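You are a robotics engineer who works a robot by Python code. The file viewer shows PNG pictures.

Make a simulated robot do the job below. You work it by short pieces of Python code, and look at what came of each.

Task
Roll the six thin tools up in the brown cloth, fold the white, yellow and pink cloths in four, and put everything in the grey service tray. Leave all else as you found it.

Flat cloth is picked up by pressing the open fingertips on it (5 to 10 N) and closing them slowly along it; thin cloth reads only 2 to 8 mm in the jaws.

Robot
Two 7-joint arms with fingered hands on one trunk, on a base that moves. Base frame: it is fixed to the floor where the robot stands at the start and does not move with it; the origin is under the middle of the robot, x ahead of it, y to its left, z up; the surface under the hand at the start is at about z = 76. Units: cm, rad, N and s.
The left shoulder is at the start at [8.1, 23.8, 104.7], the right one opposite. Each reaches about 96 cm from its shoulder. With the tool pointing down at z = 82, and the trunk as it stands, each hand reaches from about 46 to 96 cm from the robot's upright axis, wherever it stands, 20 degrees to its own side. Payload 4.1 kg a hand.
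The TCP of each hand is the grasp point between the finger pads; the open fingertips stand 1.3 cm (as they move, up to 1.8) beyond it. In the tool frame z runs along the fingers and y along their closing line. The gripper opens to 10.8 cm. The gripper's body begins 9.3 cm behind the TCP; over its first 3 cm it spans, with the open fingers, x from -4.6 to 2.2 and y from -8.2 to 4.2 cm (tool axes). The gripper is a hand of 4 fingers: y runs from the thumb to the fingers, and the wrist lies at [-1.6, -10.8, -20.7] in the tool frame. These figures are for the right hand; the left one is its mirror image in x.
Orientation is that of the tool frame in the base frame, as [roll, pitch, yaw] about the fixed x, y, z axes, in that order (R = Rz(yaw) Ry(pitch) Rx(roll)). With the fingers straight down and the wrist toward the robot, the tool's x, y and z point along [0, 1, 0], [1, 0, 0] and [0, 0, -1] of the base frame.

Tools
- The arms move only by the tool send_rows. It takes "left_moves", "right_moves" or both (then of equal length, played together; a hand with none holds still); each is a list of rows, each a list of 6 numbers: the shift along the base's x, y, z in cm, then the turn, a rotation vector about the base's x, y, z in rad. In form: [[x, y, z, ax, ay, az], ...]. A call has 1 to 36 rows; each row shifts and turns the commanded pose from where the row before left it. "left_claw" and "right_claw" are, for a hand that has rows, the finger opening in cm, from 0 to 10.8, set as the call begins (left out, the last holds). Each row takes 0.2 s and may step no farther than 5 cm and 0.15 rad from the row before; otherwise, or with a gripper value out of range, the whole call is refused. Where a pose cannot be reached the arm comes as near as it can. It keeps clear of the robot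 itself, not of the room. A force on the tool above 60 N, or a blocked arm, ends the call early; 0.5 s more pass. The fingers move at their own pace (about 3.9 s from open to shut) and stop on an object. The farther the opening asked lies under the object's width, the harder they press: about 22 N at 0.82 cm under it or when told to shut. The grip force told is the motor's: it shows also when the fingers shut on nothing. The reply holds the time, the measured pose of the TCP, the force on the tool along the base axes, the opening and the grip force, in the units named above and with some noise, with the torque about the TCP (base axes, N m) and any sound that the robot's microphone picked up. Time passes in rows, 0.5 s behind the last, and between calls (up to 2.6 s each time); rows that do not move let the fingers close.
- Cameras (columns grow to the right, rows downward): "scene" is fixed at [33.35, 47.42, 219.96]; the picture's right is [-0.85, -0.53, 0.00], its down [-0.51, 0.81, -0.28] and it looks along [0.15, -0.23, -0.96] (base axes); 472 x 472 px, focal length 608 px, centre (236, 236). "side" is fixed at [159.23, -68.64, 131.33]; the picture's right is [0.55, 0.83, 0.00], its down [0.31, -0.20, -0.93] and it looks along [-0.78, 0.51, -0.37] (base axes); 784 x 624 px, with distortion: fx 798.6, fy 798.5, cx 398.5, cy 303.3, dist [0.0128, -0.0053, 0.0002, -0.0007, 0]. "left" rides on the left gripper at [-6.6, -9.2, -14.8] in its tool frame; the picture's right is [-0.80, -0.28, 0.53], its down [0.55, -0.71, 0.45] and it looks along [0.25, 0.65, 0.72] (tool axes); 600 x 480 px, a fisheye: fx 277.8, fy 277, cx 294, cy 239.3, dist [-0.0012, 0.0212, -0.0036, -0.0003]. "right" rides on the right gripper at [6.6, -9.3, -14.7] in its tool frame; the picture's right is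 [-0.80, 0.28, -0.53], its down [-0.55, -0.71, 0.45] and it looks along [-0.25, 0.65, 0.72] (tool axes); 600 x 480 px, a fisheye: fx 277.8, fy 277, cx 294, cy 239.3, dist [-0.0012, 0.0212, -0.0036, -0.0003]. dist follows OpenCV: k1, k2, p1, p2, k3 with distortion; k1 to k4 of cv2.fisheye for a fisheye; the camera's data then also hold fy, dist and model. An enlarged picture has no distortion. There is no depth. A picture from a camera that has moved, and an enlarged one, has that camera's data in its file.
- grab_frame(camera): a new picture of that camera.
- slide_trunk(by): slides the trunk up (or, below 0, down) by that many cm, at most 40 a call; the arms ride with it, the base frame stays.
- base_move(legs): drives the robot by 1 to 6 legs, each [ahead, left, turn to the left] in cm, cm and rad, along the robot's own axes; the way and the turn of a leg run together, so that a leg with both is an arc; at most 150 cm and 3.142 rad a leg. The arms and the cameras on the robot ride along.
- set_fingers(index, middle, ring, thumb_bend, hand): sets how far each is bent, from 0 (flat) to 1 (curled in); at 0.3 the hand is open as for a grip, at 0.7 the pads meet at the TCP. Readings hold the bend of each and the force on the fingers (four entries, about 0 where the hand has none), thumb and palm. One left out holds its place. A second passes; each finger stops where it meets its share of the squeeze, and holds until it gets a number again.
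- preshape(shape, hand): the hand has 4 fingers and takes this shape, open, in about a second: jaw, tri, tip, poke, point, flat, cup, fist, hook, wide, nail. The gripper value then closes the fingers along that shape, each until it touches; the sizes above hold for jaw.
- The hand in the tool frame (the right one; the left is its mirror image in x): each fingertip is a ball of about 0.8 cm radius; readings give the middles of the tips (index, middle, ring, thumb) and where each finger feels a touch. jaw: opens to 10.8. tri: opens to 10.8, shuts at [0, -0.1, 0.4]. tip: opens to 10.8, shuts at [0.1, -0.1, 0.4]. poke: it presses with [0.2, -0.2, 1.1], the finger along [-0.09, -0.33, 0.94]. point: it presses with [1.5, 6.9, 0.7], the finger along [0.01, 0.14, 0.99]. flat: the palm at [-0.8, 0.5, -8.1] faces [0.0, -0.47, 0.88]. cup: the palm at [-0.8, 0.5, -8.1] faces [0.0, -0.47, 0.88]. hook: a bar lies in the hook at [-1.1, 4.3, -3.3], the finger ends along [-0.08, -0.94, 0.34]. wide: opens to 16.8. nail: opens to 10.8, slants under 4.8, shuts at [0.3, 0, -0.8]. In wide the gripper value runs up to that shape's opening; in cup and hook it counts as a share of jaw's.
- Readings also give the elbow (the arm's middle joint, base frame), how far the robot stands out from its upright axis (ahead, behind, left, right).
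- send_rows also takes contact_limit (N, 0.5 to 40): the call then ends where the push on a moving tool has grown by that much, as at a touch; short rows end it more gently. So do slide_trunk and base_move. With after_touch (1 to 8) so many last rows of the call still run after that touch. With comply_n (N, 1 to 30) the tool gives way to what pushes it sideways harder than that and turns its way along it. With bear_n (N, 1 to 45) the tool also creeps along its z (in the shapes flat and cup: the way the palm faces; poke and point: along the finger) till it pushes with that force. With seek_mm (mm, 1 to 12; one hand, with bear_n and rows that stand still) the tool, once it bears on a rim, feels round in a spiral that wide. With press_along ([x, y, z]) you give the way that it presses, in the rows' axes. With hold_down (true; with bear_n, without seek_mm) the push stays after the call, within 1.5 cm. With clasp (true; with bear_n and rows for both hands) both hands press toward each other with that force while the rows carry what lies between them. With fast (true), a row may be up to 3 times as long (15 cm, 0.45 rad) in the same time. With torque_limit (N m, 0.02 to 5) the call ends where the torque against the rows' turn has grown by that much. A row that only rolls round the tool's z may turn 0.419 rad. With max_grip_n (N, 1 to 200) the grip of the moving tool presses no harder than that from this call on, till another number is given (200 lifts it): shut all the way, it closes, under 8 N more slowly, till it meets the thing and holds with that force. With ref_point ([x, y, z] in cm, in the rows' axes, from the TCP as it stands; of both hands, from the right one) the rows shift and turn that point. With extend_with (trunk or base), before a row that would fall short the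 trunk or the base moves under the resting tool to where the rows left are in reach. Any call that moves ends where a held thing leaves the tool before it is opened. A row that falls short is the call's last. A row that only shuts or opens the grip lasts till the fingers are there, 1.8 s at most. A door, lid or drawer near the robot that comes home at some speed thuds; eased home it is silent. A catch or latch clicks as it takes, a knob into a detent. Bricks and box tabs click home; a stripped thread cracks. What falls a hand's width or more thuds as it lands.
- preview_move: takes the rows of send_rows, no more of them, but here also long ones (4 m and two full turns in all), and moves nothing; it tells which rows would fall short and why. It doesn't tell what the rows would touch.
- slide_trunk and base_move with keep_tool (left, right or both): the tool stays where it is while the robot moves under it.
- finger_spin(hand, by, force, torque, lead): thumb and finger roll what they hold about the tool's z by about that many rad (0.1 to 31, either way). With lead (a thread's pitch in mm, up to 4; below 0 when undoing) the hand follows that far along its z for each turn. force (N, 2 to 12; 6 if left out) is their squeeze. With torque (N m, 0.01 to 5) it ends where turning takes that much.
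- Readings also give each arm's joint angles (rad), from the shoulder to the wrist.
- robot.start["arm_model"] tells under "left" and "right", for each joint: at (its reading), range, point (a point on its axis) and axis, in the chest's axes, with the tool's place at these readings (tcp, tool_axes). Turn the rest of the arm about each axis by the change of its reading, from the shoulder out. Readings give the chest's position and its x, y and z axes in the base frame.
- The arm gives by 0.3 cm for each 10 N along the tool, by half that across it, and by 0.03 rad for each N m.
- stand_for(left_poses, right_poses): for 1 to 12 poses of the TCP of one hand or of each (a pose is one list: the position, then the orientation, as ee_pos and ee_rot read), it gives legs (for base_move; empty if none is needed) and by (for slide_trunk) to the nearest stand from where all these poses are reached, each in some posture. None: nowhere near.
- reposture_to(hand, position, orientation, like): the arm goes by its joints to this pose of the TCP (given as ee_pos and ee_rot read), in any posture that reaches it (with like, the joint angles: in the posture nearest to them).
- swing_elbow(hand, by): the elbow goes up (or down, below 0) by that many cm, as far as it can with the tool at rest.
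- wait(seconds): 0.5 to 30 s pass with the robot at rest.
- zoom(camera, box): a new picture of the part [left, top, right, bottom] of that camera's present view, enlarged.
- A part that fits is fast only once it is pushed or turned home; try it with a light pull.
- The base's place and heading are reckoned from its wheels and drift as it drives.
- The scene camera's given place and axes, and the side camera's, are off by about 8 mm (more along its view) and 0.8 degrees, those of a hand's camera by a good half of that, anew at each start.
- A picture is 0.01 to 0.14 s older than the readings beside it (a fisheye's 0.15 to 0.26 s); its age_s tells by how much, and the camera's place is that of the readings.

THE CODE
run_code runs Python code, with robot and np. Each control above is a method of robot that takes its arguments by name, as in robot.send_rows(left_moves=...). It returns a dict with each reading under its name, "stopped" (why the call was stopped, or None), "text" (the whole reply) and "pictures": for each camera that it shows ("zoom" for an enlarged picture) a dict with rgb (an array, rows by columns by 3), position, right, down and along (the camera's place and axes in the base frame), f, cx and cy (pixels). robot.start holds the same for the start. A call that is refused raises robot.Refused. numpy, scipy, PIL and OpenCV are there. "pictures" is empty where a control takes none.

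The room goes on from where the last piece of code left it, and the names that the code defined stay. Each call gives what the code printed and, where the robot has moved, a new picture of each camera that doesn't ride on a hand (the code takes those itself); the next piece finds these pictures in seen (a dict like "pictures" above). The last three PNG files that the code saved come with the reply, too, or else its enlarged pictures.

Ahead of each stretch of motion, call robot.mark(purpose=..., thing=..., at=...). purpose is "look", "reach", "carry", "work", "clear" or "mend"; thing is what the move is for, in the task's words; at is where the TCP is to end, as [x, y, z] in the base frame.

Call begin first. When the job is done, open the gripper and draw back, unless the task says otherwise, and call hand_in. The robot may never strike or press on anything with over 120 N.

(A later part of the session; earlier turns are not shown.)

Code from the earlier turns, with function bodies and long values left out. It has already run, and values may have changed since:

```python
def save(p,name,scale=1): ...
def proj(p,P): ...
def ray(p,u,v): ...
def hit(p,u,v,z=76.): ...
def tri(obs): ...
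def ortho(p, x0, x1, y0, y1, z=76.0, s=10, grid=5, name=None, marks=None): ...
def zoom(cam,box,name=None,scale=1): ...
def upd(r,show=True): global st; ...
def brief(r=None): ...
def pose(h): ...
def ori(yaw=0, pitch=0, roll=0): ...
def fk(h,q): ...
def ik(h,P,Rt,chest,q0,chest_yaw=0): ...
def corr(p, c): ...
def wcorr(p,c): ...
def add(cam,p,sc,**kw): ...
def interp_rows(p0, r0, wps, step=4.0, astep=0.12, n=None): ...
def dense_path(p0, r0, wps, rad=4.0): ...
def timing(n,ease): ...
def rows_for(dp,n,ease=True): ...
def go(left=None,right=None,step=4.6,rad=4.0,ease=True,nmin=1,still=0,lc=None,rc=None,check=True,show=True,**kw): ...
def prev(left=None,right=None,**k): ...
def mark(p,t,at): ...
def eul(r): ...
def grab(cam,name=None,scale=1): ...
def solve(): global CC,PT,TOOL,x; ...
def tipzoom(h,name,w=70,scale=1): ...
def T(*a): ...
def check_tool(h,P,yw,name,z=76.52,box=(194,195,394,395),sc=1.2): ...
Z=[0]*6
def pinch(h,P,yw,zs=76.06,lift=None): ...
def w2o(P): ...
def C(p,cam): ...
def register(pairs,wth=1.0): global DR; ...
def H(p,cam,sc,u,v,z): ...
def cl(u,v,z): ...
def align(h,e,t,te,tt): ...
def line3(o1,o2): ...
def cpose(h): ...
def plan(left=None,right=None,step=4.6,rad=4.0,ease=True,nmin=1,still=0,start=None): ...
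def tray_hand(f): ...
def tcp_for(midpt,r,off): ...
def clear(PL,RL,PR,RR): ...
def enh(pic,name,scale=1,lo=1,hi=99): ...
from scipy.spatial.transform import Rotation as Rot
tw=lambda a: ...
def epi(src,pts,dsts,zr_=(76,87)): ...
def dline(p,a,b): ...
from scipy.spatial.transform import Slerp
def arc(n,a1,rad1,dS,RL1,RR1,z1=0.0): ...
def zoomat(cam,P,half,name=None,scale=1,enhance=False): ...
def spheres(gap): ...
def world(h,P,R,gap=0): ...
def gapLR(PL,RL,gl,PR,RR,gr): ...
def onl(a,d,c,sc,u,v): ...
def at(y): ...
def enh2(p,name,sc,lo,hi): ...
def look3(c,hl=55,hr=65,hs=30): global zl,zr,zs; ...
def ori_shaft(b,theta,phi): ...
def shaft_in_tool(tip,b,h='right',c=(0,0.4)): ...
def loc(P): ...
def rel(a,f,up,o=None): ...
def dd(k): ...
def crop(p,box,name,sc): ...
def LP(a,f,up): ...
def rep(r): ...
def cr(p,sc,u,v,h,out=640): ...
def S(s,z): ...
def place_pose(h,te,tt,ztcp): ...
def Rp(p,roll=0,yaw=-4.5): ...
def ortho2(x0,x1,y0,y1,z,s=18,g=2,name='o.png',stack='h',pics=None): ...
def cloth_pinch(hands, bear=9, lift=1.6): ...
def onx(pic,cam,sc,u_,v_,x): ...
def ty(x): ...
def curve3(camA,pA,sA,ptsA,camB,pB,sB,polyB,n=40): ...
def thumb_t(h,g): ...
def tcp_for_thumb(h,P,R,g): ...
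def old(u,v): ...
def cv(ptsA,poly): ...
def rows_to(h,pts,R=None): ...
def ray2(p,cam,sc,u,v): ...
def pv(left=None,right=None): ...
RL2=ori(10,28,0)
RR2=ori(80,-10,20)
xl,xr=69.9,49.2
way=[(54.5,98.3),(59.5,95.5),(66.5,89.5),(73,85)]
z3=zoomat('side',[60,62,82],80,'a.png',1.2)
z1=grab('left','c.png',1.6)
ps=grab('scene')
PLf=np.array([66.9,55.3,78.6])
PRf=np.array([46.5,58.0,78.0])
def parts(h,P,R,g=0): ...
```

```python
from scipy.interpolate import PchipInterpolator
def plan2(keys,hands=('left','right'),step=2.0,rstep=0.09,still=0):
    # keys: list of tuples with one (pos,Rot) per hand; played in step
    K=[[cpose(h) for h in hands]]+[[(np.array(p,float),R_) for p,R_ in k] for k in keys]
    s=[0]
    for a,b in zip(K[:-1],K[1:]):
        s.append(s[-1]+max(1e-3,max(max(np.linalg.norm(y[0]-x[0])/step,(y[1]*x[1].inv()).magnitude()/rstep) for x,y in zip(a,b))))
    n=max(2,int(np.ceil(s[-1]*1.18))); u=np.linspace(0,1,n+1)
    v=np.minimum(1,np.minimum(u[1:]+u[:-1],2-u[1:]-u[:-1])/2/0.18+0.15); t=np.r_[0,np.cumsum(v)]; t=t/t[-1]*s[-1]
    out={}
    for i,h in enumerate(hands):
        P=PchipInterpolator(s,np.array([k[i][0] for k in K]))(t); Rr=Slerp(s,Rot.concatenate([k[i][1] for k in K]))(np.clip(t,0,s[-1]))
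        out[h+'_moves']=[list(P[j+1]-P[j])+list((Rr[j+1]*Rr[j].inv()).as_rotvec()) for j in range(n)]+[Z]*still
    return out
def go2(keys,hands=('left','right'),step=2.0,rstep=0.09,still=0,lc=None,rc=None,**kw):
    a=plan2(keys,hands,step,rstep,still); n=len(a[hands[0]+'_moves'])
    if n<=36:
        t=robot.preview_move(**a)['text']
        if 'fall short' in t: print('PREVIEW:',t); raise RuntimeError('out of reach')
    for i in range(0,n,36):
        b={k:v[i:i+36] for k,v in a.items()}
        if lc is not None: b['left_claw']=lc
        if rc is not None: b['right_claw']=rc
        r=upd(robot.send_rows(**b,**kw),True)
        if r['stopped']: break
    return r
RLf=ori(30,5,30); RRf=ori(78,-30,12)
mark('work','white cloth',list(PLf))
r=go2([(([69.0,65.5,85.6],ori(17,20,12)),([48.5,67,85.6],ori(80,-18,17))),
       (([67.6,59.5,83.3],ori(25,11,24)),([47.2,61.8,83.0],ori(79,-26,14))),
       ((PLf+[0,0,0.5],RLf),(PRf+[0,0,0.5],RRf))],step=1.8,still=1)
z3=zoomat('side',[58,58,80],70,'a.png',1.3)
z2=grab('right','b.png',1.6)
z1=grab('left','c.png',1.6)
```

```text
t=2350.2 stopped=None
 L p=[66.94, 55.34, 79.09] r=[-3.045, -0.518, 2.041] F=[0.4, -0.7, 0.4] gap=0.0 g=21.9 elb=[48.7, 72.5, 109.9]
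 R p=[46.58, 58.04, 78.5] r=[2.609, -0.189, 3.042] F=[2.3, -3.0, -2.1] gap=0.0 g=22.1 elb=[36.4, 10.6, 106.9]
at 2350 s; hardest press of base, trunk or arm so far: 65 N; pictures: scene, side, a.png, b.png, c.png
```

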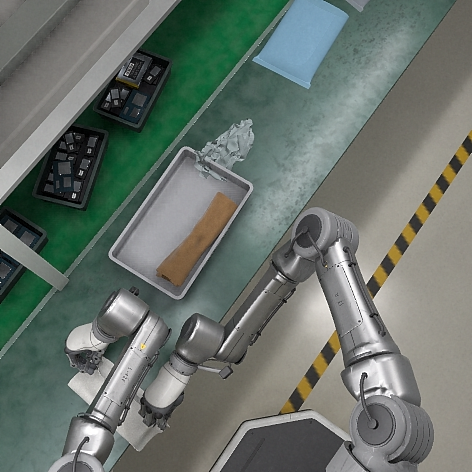

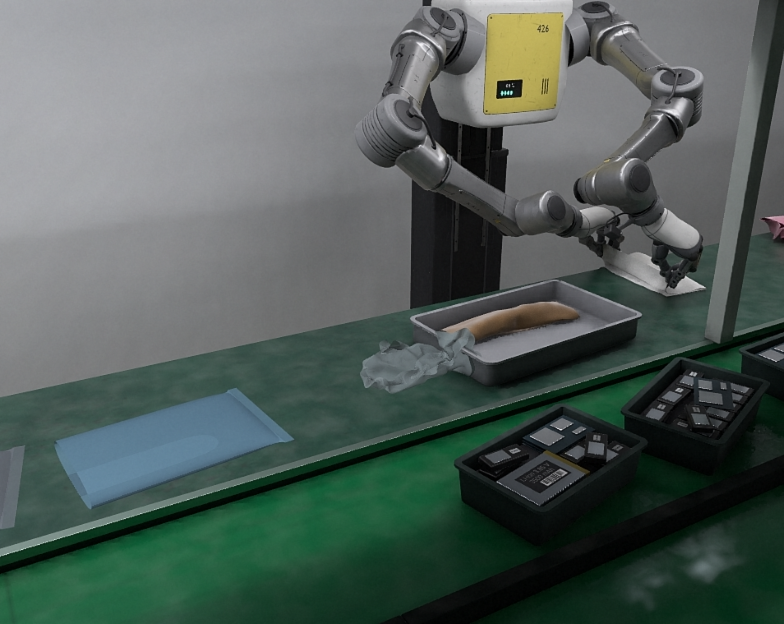

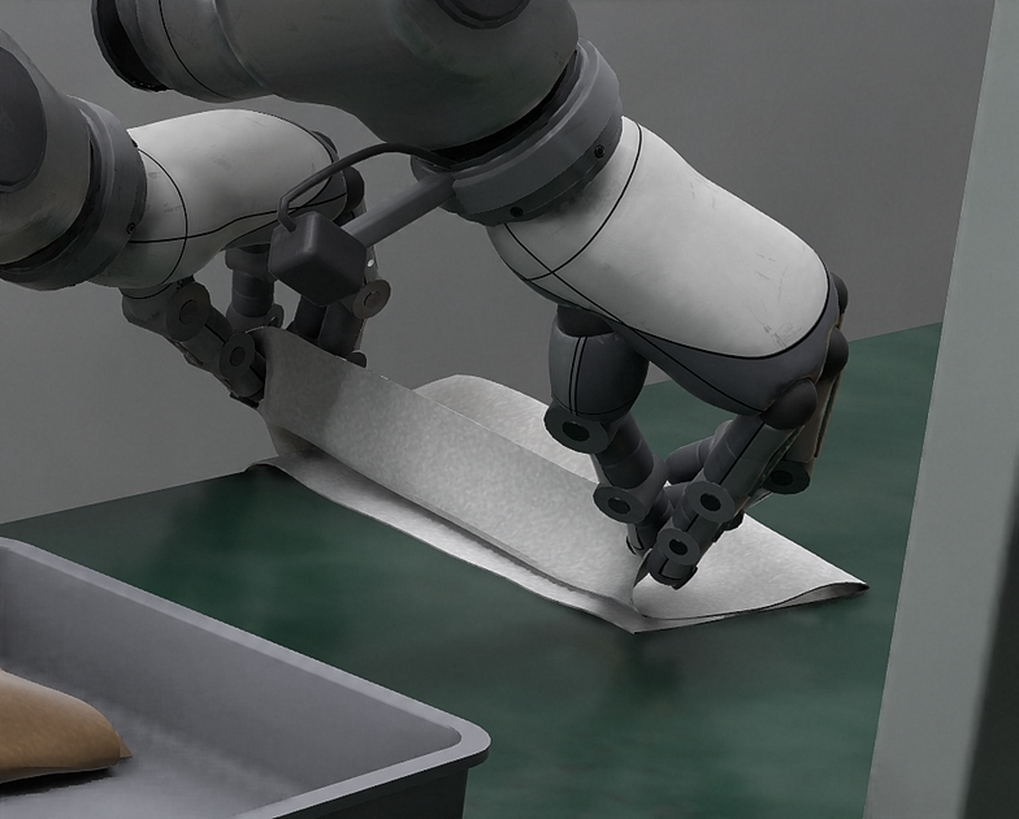

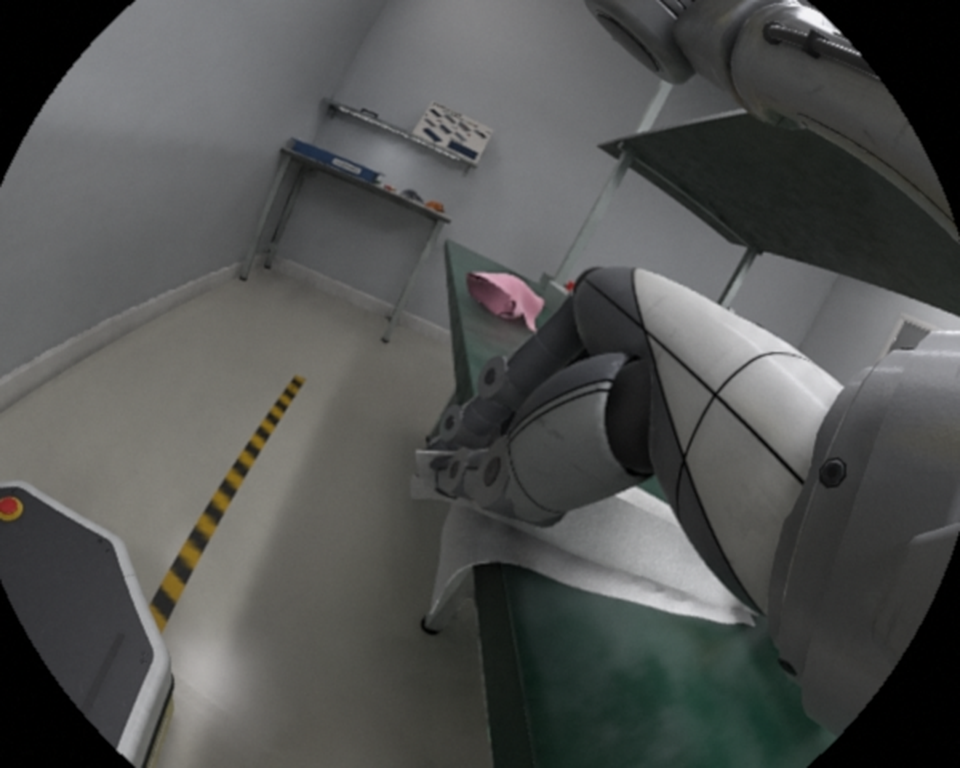

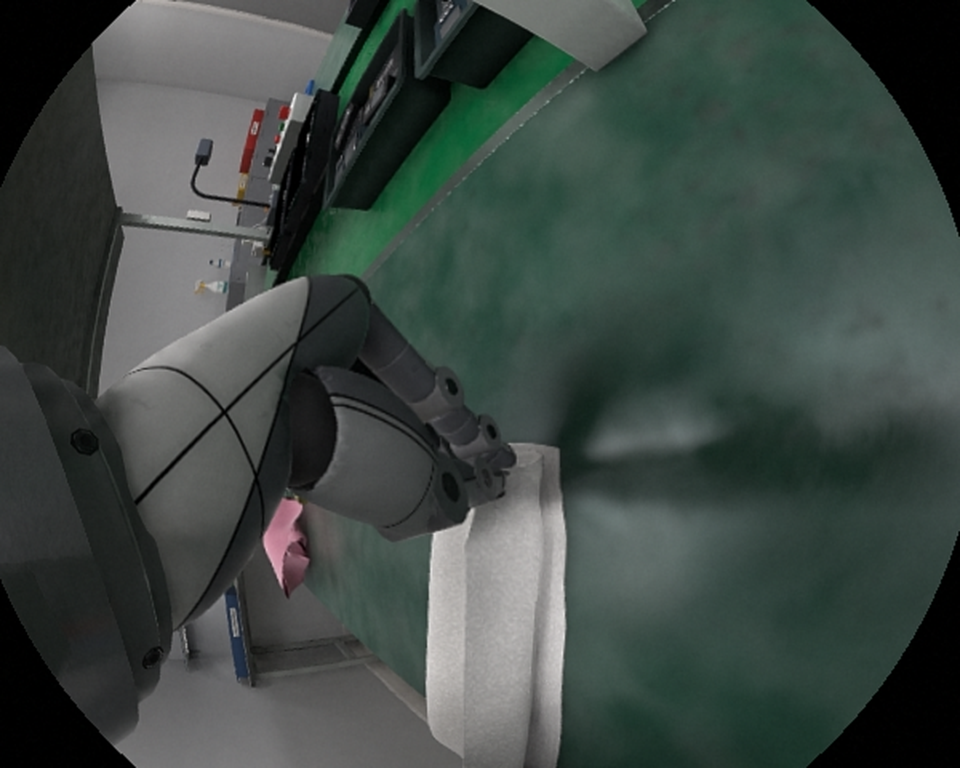

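```python
print('fold far',H(z3,'side',1.3,868,588,76.4),'A',H(z3,'side',1.3,637,631,76.2),'fold near',H(z3,'side',1.3,460,376,77.8))
ps=grab('scene')
zs=zoom('scene',[50,340,190,472],'b.png',2)
ortho(C(zs,'scene'),42,78,45,75,76.6,24,2,'a.png')
zl=zoomat('left',[64,55,78],110,'c.png',1.4,True)
```

```text
fold far [69.59093151 62.65634744 76.4       ] A [67.84133451 53.33021065 76.2       ] fold near [49.55966697 65.14358567 77.8       ]
at 2350 s; hardest press of base, trunk or arm so far: 65 N; pictures: b.png, a.png, c.png
```

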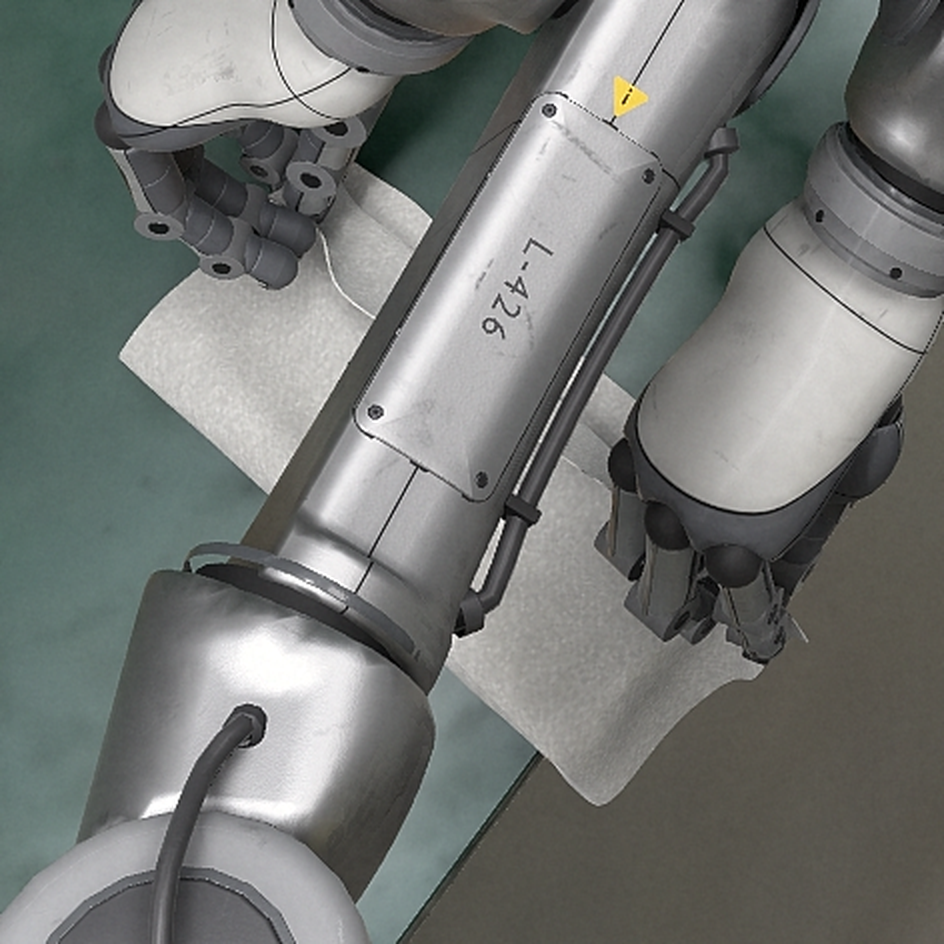

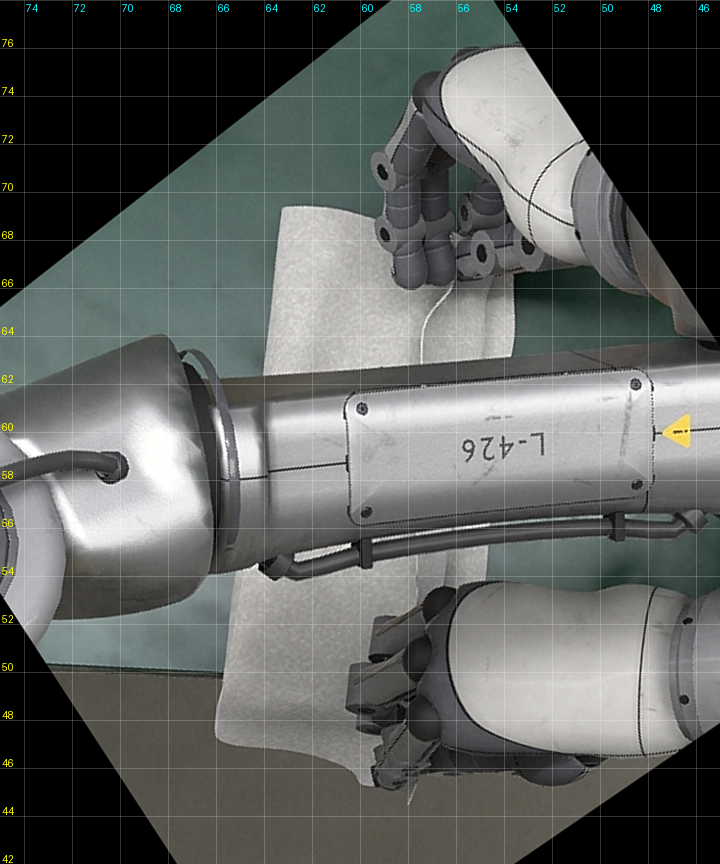

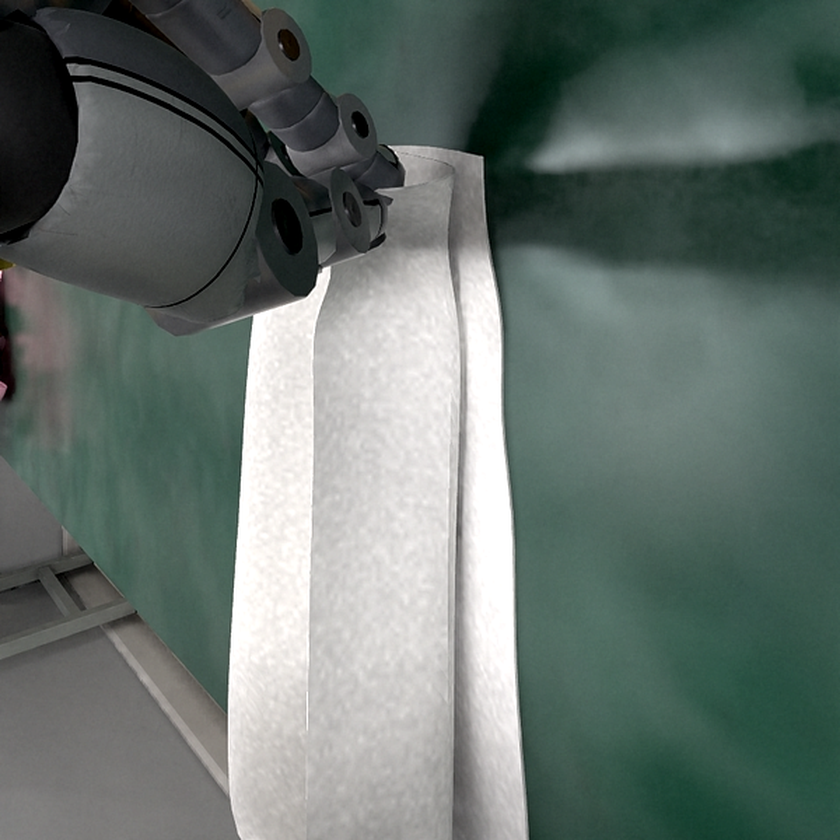

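```python
ux=np.array([0.12,0.993,0])
def kf(d,z,RL_=None,RR_=None):
    a=PLf+d*ux; b=PRf+d*ux; a[2]=z; b[2]=z
    return ((a,RL_ if RL_ is not None else RLf),(b,RR_ if RR_ is not None else RRf))
RLm=ori(25,12,22); RRm=ori(79,-24,14)
mark('mend','white cloth',list(PLf))
r=go2([kf(5,85),kf(12,88,RLm,RRm),kf(15.5,85,RLm,RRm),kf(17.2,80.8,RLm,RRm)],step=2.2)
z3=zoomat('side',[58,62,80],70,'a.png',1.0)
r=go2([kf(13,82),kf(8,82.6),kf(3,81.2),kf(0,78.9)],step=1.8,still=1)
z3=zoomat('side',[58,58,80],70,'b.png',1.3)
zl=zoomat('left',[64,55,78],110,'c.png',1.4,True)
print('fold far',H(z3,'side',1.3,868,588,76.4))
```

```text
t=2354.2 stopped=None
 L p=[68.98, 72.38, 80.8] r=[-2.914, -0.38, 1.92] F=[0.9, -1.2, 0.4] gap=0.0 g=22.4 elb=[50.5, 92.3, 115.2]
 R p=[48.56, 75.07, 80.72] r=[2.708, -0.216, 3.049] F=[2.9, -2.9, -1.9] gap=0.0 g=21.5 elb=[44.9, 24.7, 106.1]
t=2358.3 stopped=None
 L p=[66.87, 55.27, 78.89] r=[-3.039, -0.518, 2.045] F=[1.0, -1.4, -0.4] gap=0.0 g=22.3 elb=[49.0, 72.2, 110.8]
 R p=[46.42, 58.02, 78.99] r=[2.606, -0.185, 3.039] F=[2.7, -2.0, -2.1] gap=0.0 g=21.7 elb=[36.2, 10.3, 106.9]
fold far [69.59093151 62.65634744 76.4       ]
at 2359 s; hardest press of base, trunk or arm so far: 65 N; pictures: scene, side, a.png, b.png, c.png
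```

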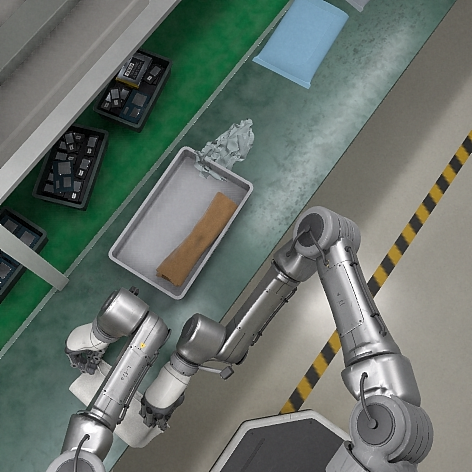

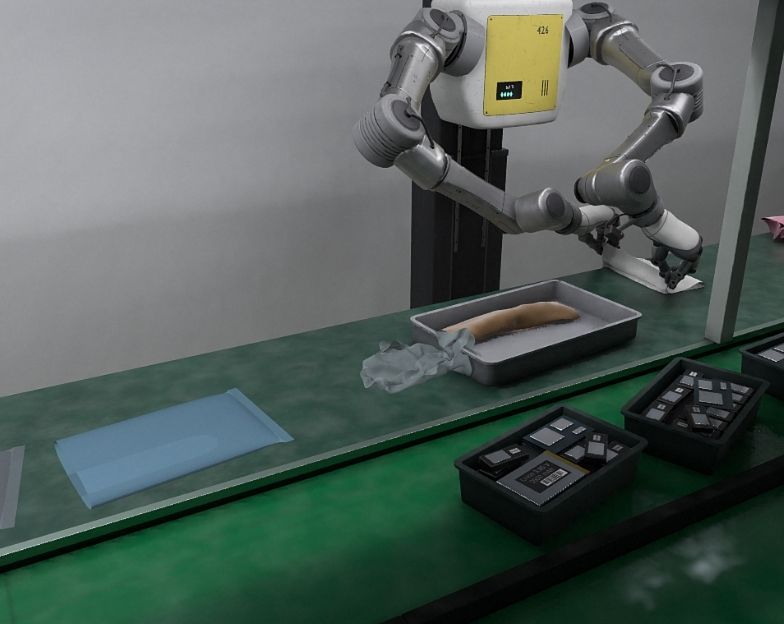

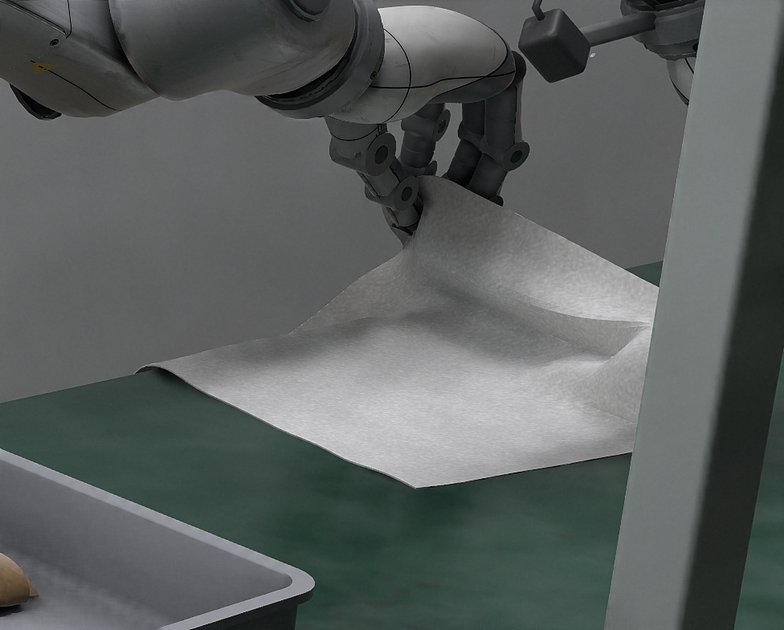

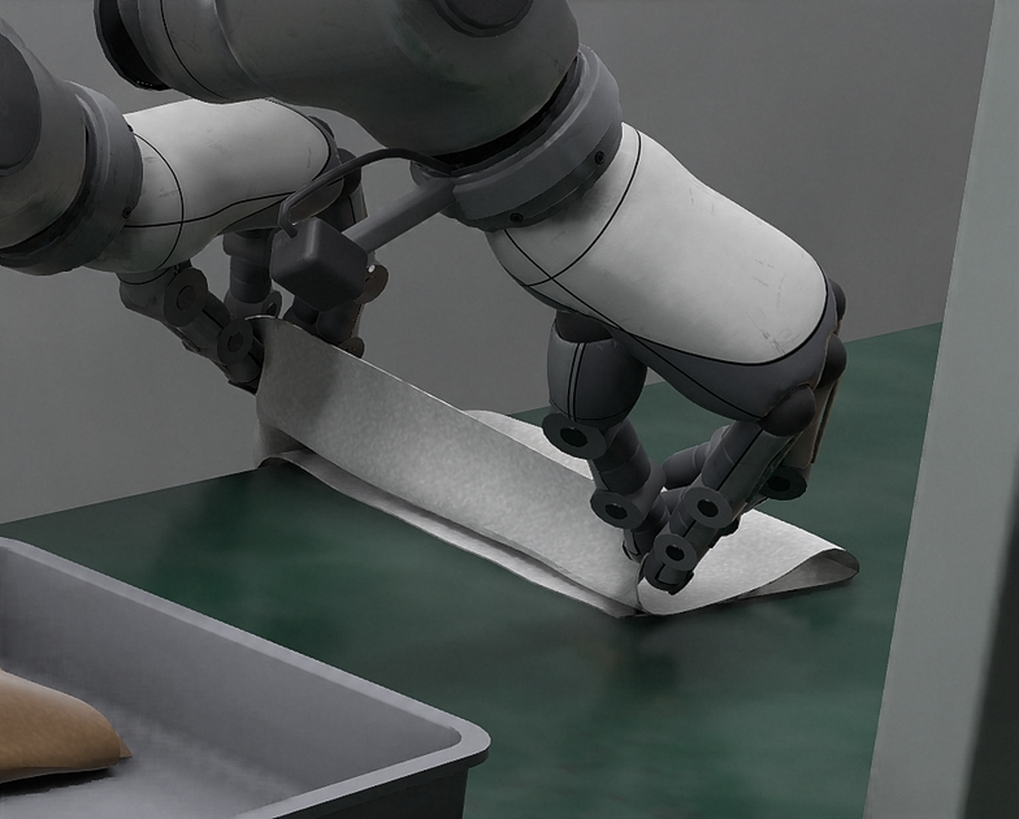

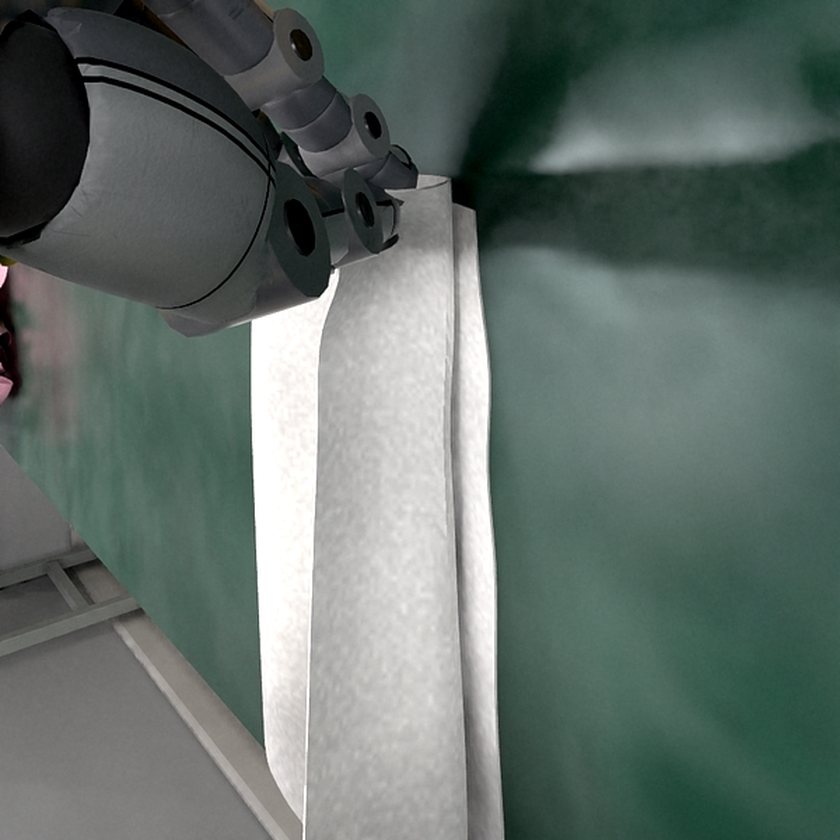

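```python
print('fold far',H(z3,'side',1.3,859,566,77.0),'A',H(z3,'side',1.3,620,616,76.2),T(('side',z3,1.3,620,616),('left',zl,1.4,476,210)))
print('C low',T(('side',z3,1.3,652,612),('left',zl,1.4,450,178)))
zs=zoom('scene',[50,340,190,472],'b.png',2)
ortho(C(zs,'scene'),42,78,45,75,77.0,24,2,'a.png')
z2=zoomat('right',[48,58,77],100,'c.png',1.4,True)
```

```text
fold far [69.0657661  62.73638716 77.        ] A [66.62564651 53.9492982  76.2       ] (array([66.51, 54.01, 76.1 ]), array([0.08, 0.08]))
C low (array([67.33, 54.51, 76.39]), array([0.1, 0.1]))
at 2359 s; hardest press of base, trunk or arm so far: 65 N; pictures: b.png, a.png, c.png
```

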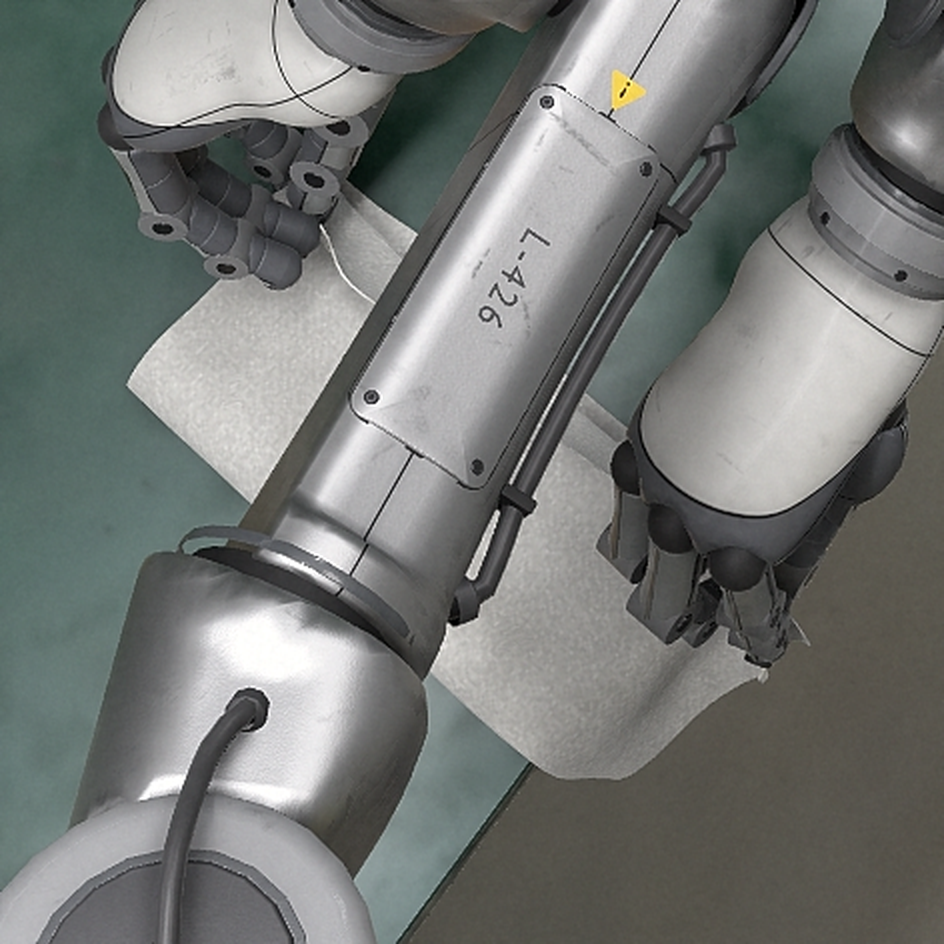

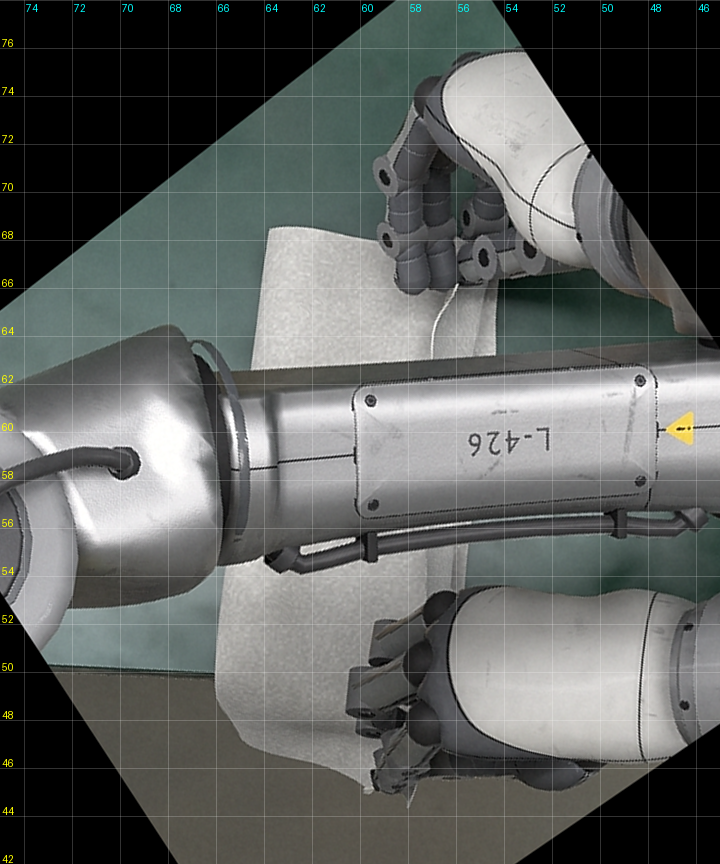

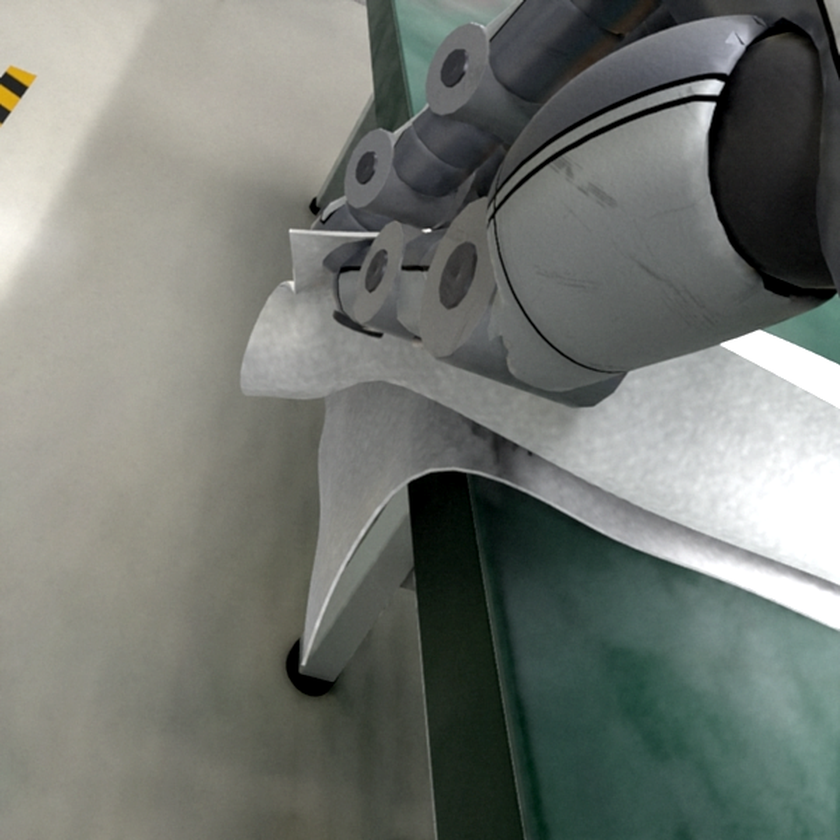

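```python
xl,xr=71.9,51.3
def kk(y,z,RL_=RL2,RR_=RR2): return (([xl+0.05*(y-55),y,z],RL_),([xr+0.05*(y-55),y+0.6,z-0.4],RR_))
mark('mend','white cloth',[xl+1,76,82])
r=go2([(([68.5,57,88],ori(22,14,18)),([48.0,59,88],ori(79,-22,15))),kk(55.5,98.6),kk(60,95.8),kk(67,89.8),kk(73.5,85),kk(76,82)],step=2.6,rstep=0.1,still=1)
z3=zoomat('side',[60,62,82],80,'b.png',1.2)
z1=grab('left','c.png',1.6)
ps=grab('scene')
ortho(C(ps,'scene'),42,78,45,75,76.2,24,2,'a.png')
```

```text
t=2364.4 stopped=None
 L p=[73.0, 76.0, 82.04] r=[-2.656, 0.0, 1.742] F=[0.9, -0.3, 0.8] gap=0.0 g=21.8 elb=[47.3, 100.1, 112.6]
 R p=[52.33, 76.57, 81.53] r=[2.962, -0.342, 3.03] F=[3.1, -2.6, -0.4] gap=0.0 g=22.1 elb=[50.1, 35.5, 119.6]
at 2364 s; hardest press of base, trunk or arm so far: 65 N; pictures: scene, side, b.png, c.png, a.png
```

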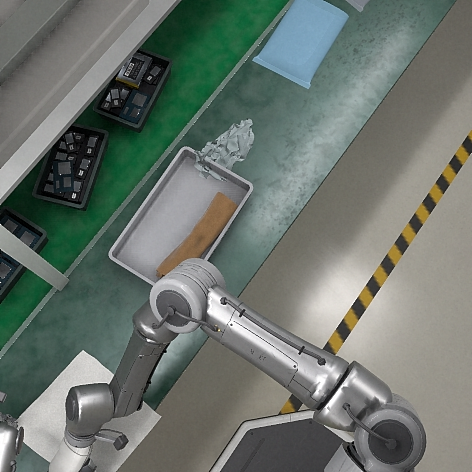

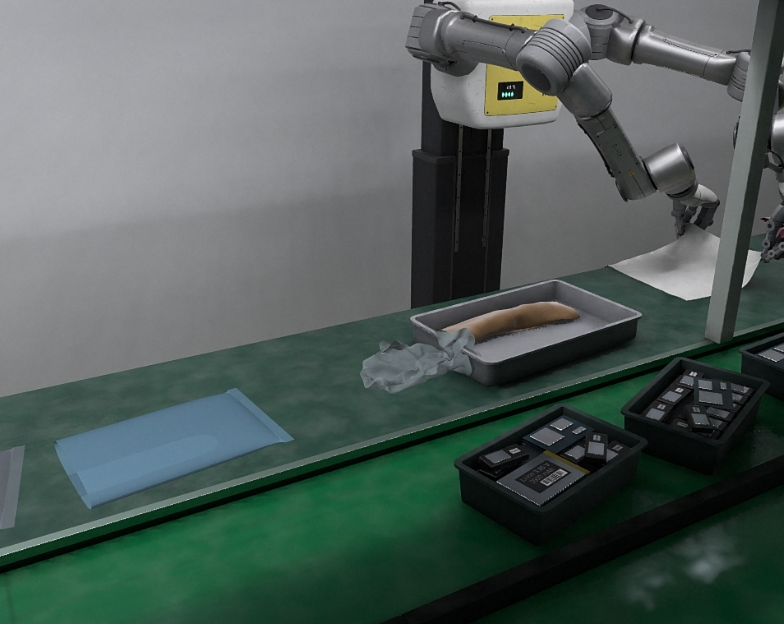

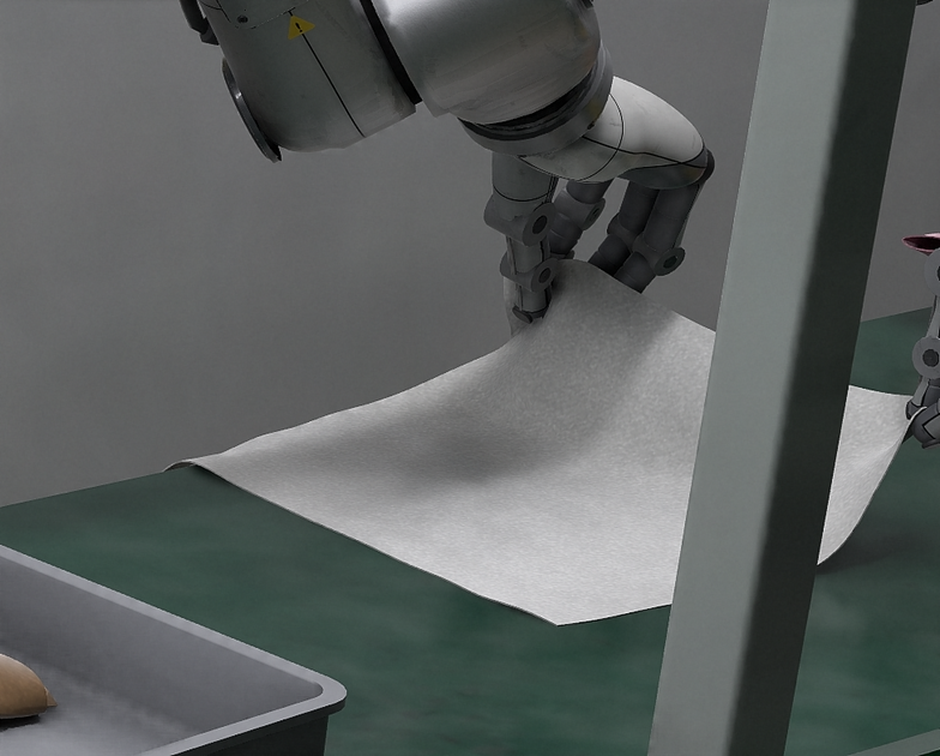

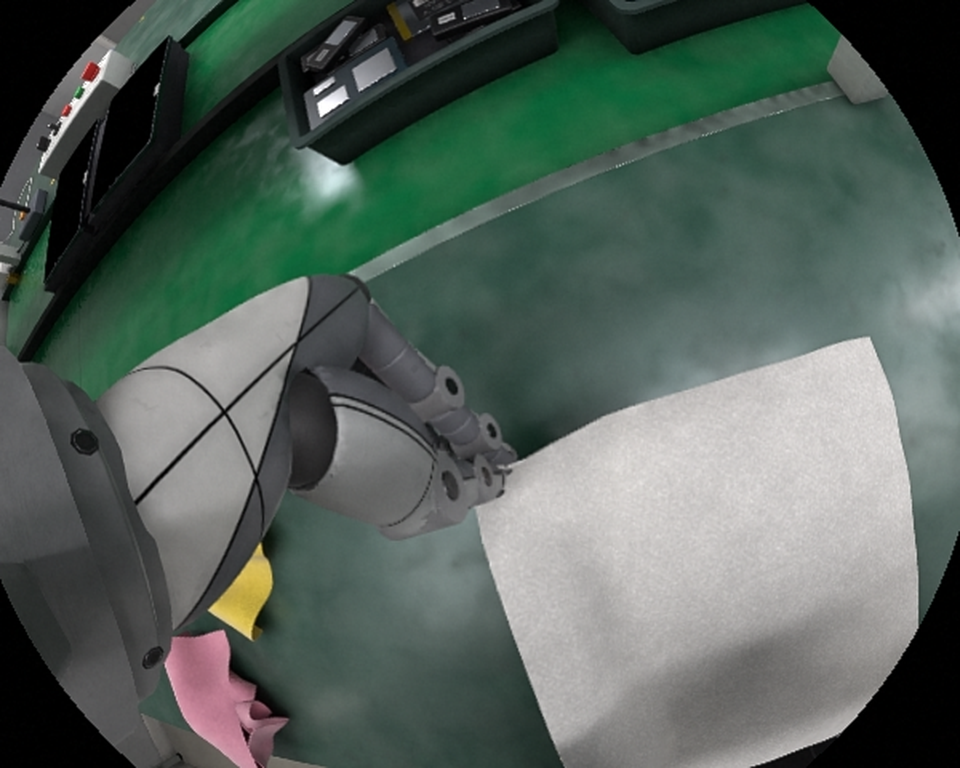

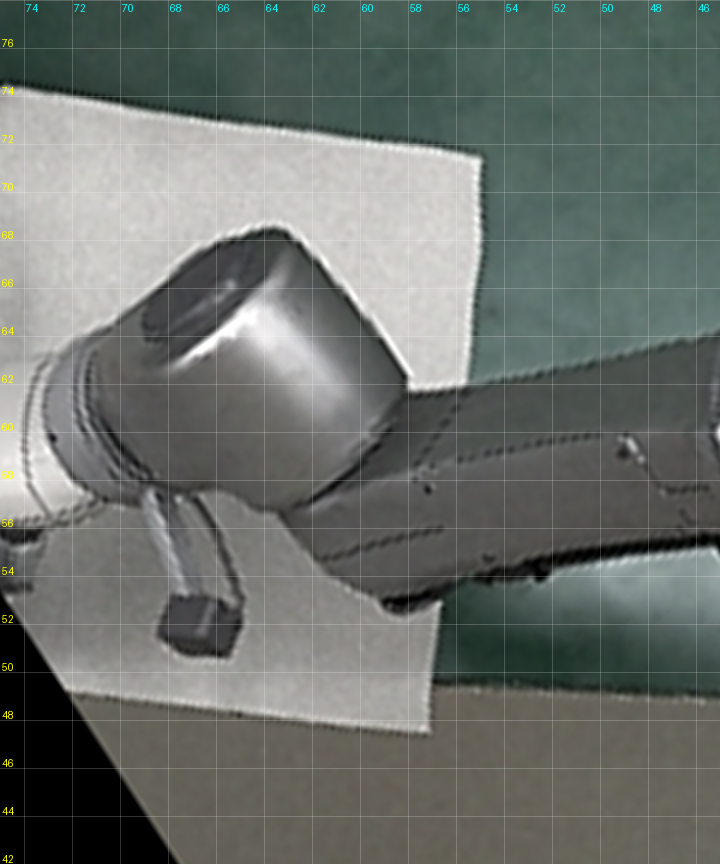

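```python
PLf=np.array([70.8,60.1,78.9]); PRf=np.array([50.3,62.2,78.9]); ux=np.array([0.1,0.995,0])
mark('work','white cloth',list(PLf))
r=go2([kf(11.5,83.2,ori(15,22,8),ori(80,-15,18)),kf(5.5,82.6,ori(24,12,22),ori(79,-25,14)),kf(0,78.9)],step=1.8,still=1)
z3=zoomat('side',[60,61,80],70,'b.png',1.3)
zl=zoomat('left',[68,59,78],110,'c.png',1.4,True)
zs=zoom('scene',[30,340,162,472],None,2)
ortho(C(zs,'scene'),42,78,45,75,77.0,24,2,'a.png')
```

```text
t=2368.3 stopped=None
 L p=[70.78, 60.14, 78.84] r=[-3.045, -0.52, 2.048] F=[0.8, -1.7, 1.6] gap=0.0 g=22.0 elb=[49.6, 75.5, 109.8]
 R p=[50.34, 62.24, 78.95] r=[2.606, -0.182, 3.036] F=[3.4, -2.5, -2.5] gap=0.0 g=22.4 elb=[39.4, 14.3, 106.0]
at 2368 s; hardest press of base, trunk or arm so far: 65 N; pictures: scene, side, b.png, c.png, a.png
```

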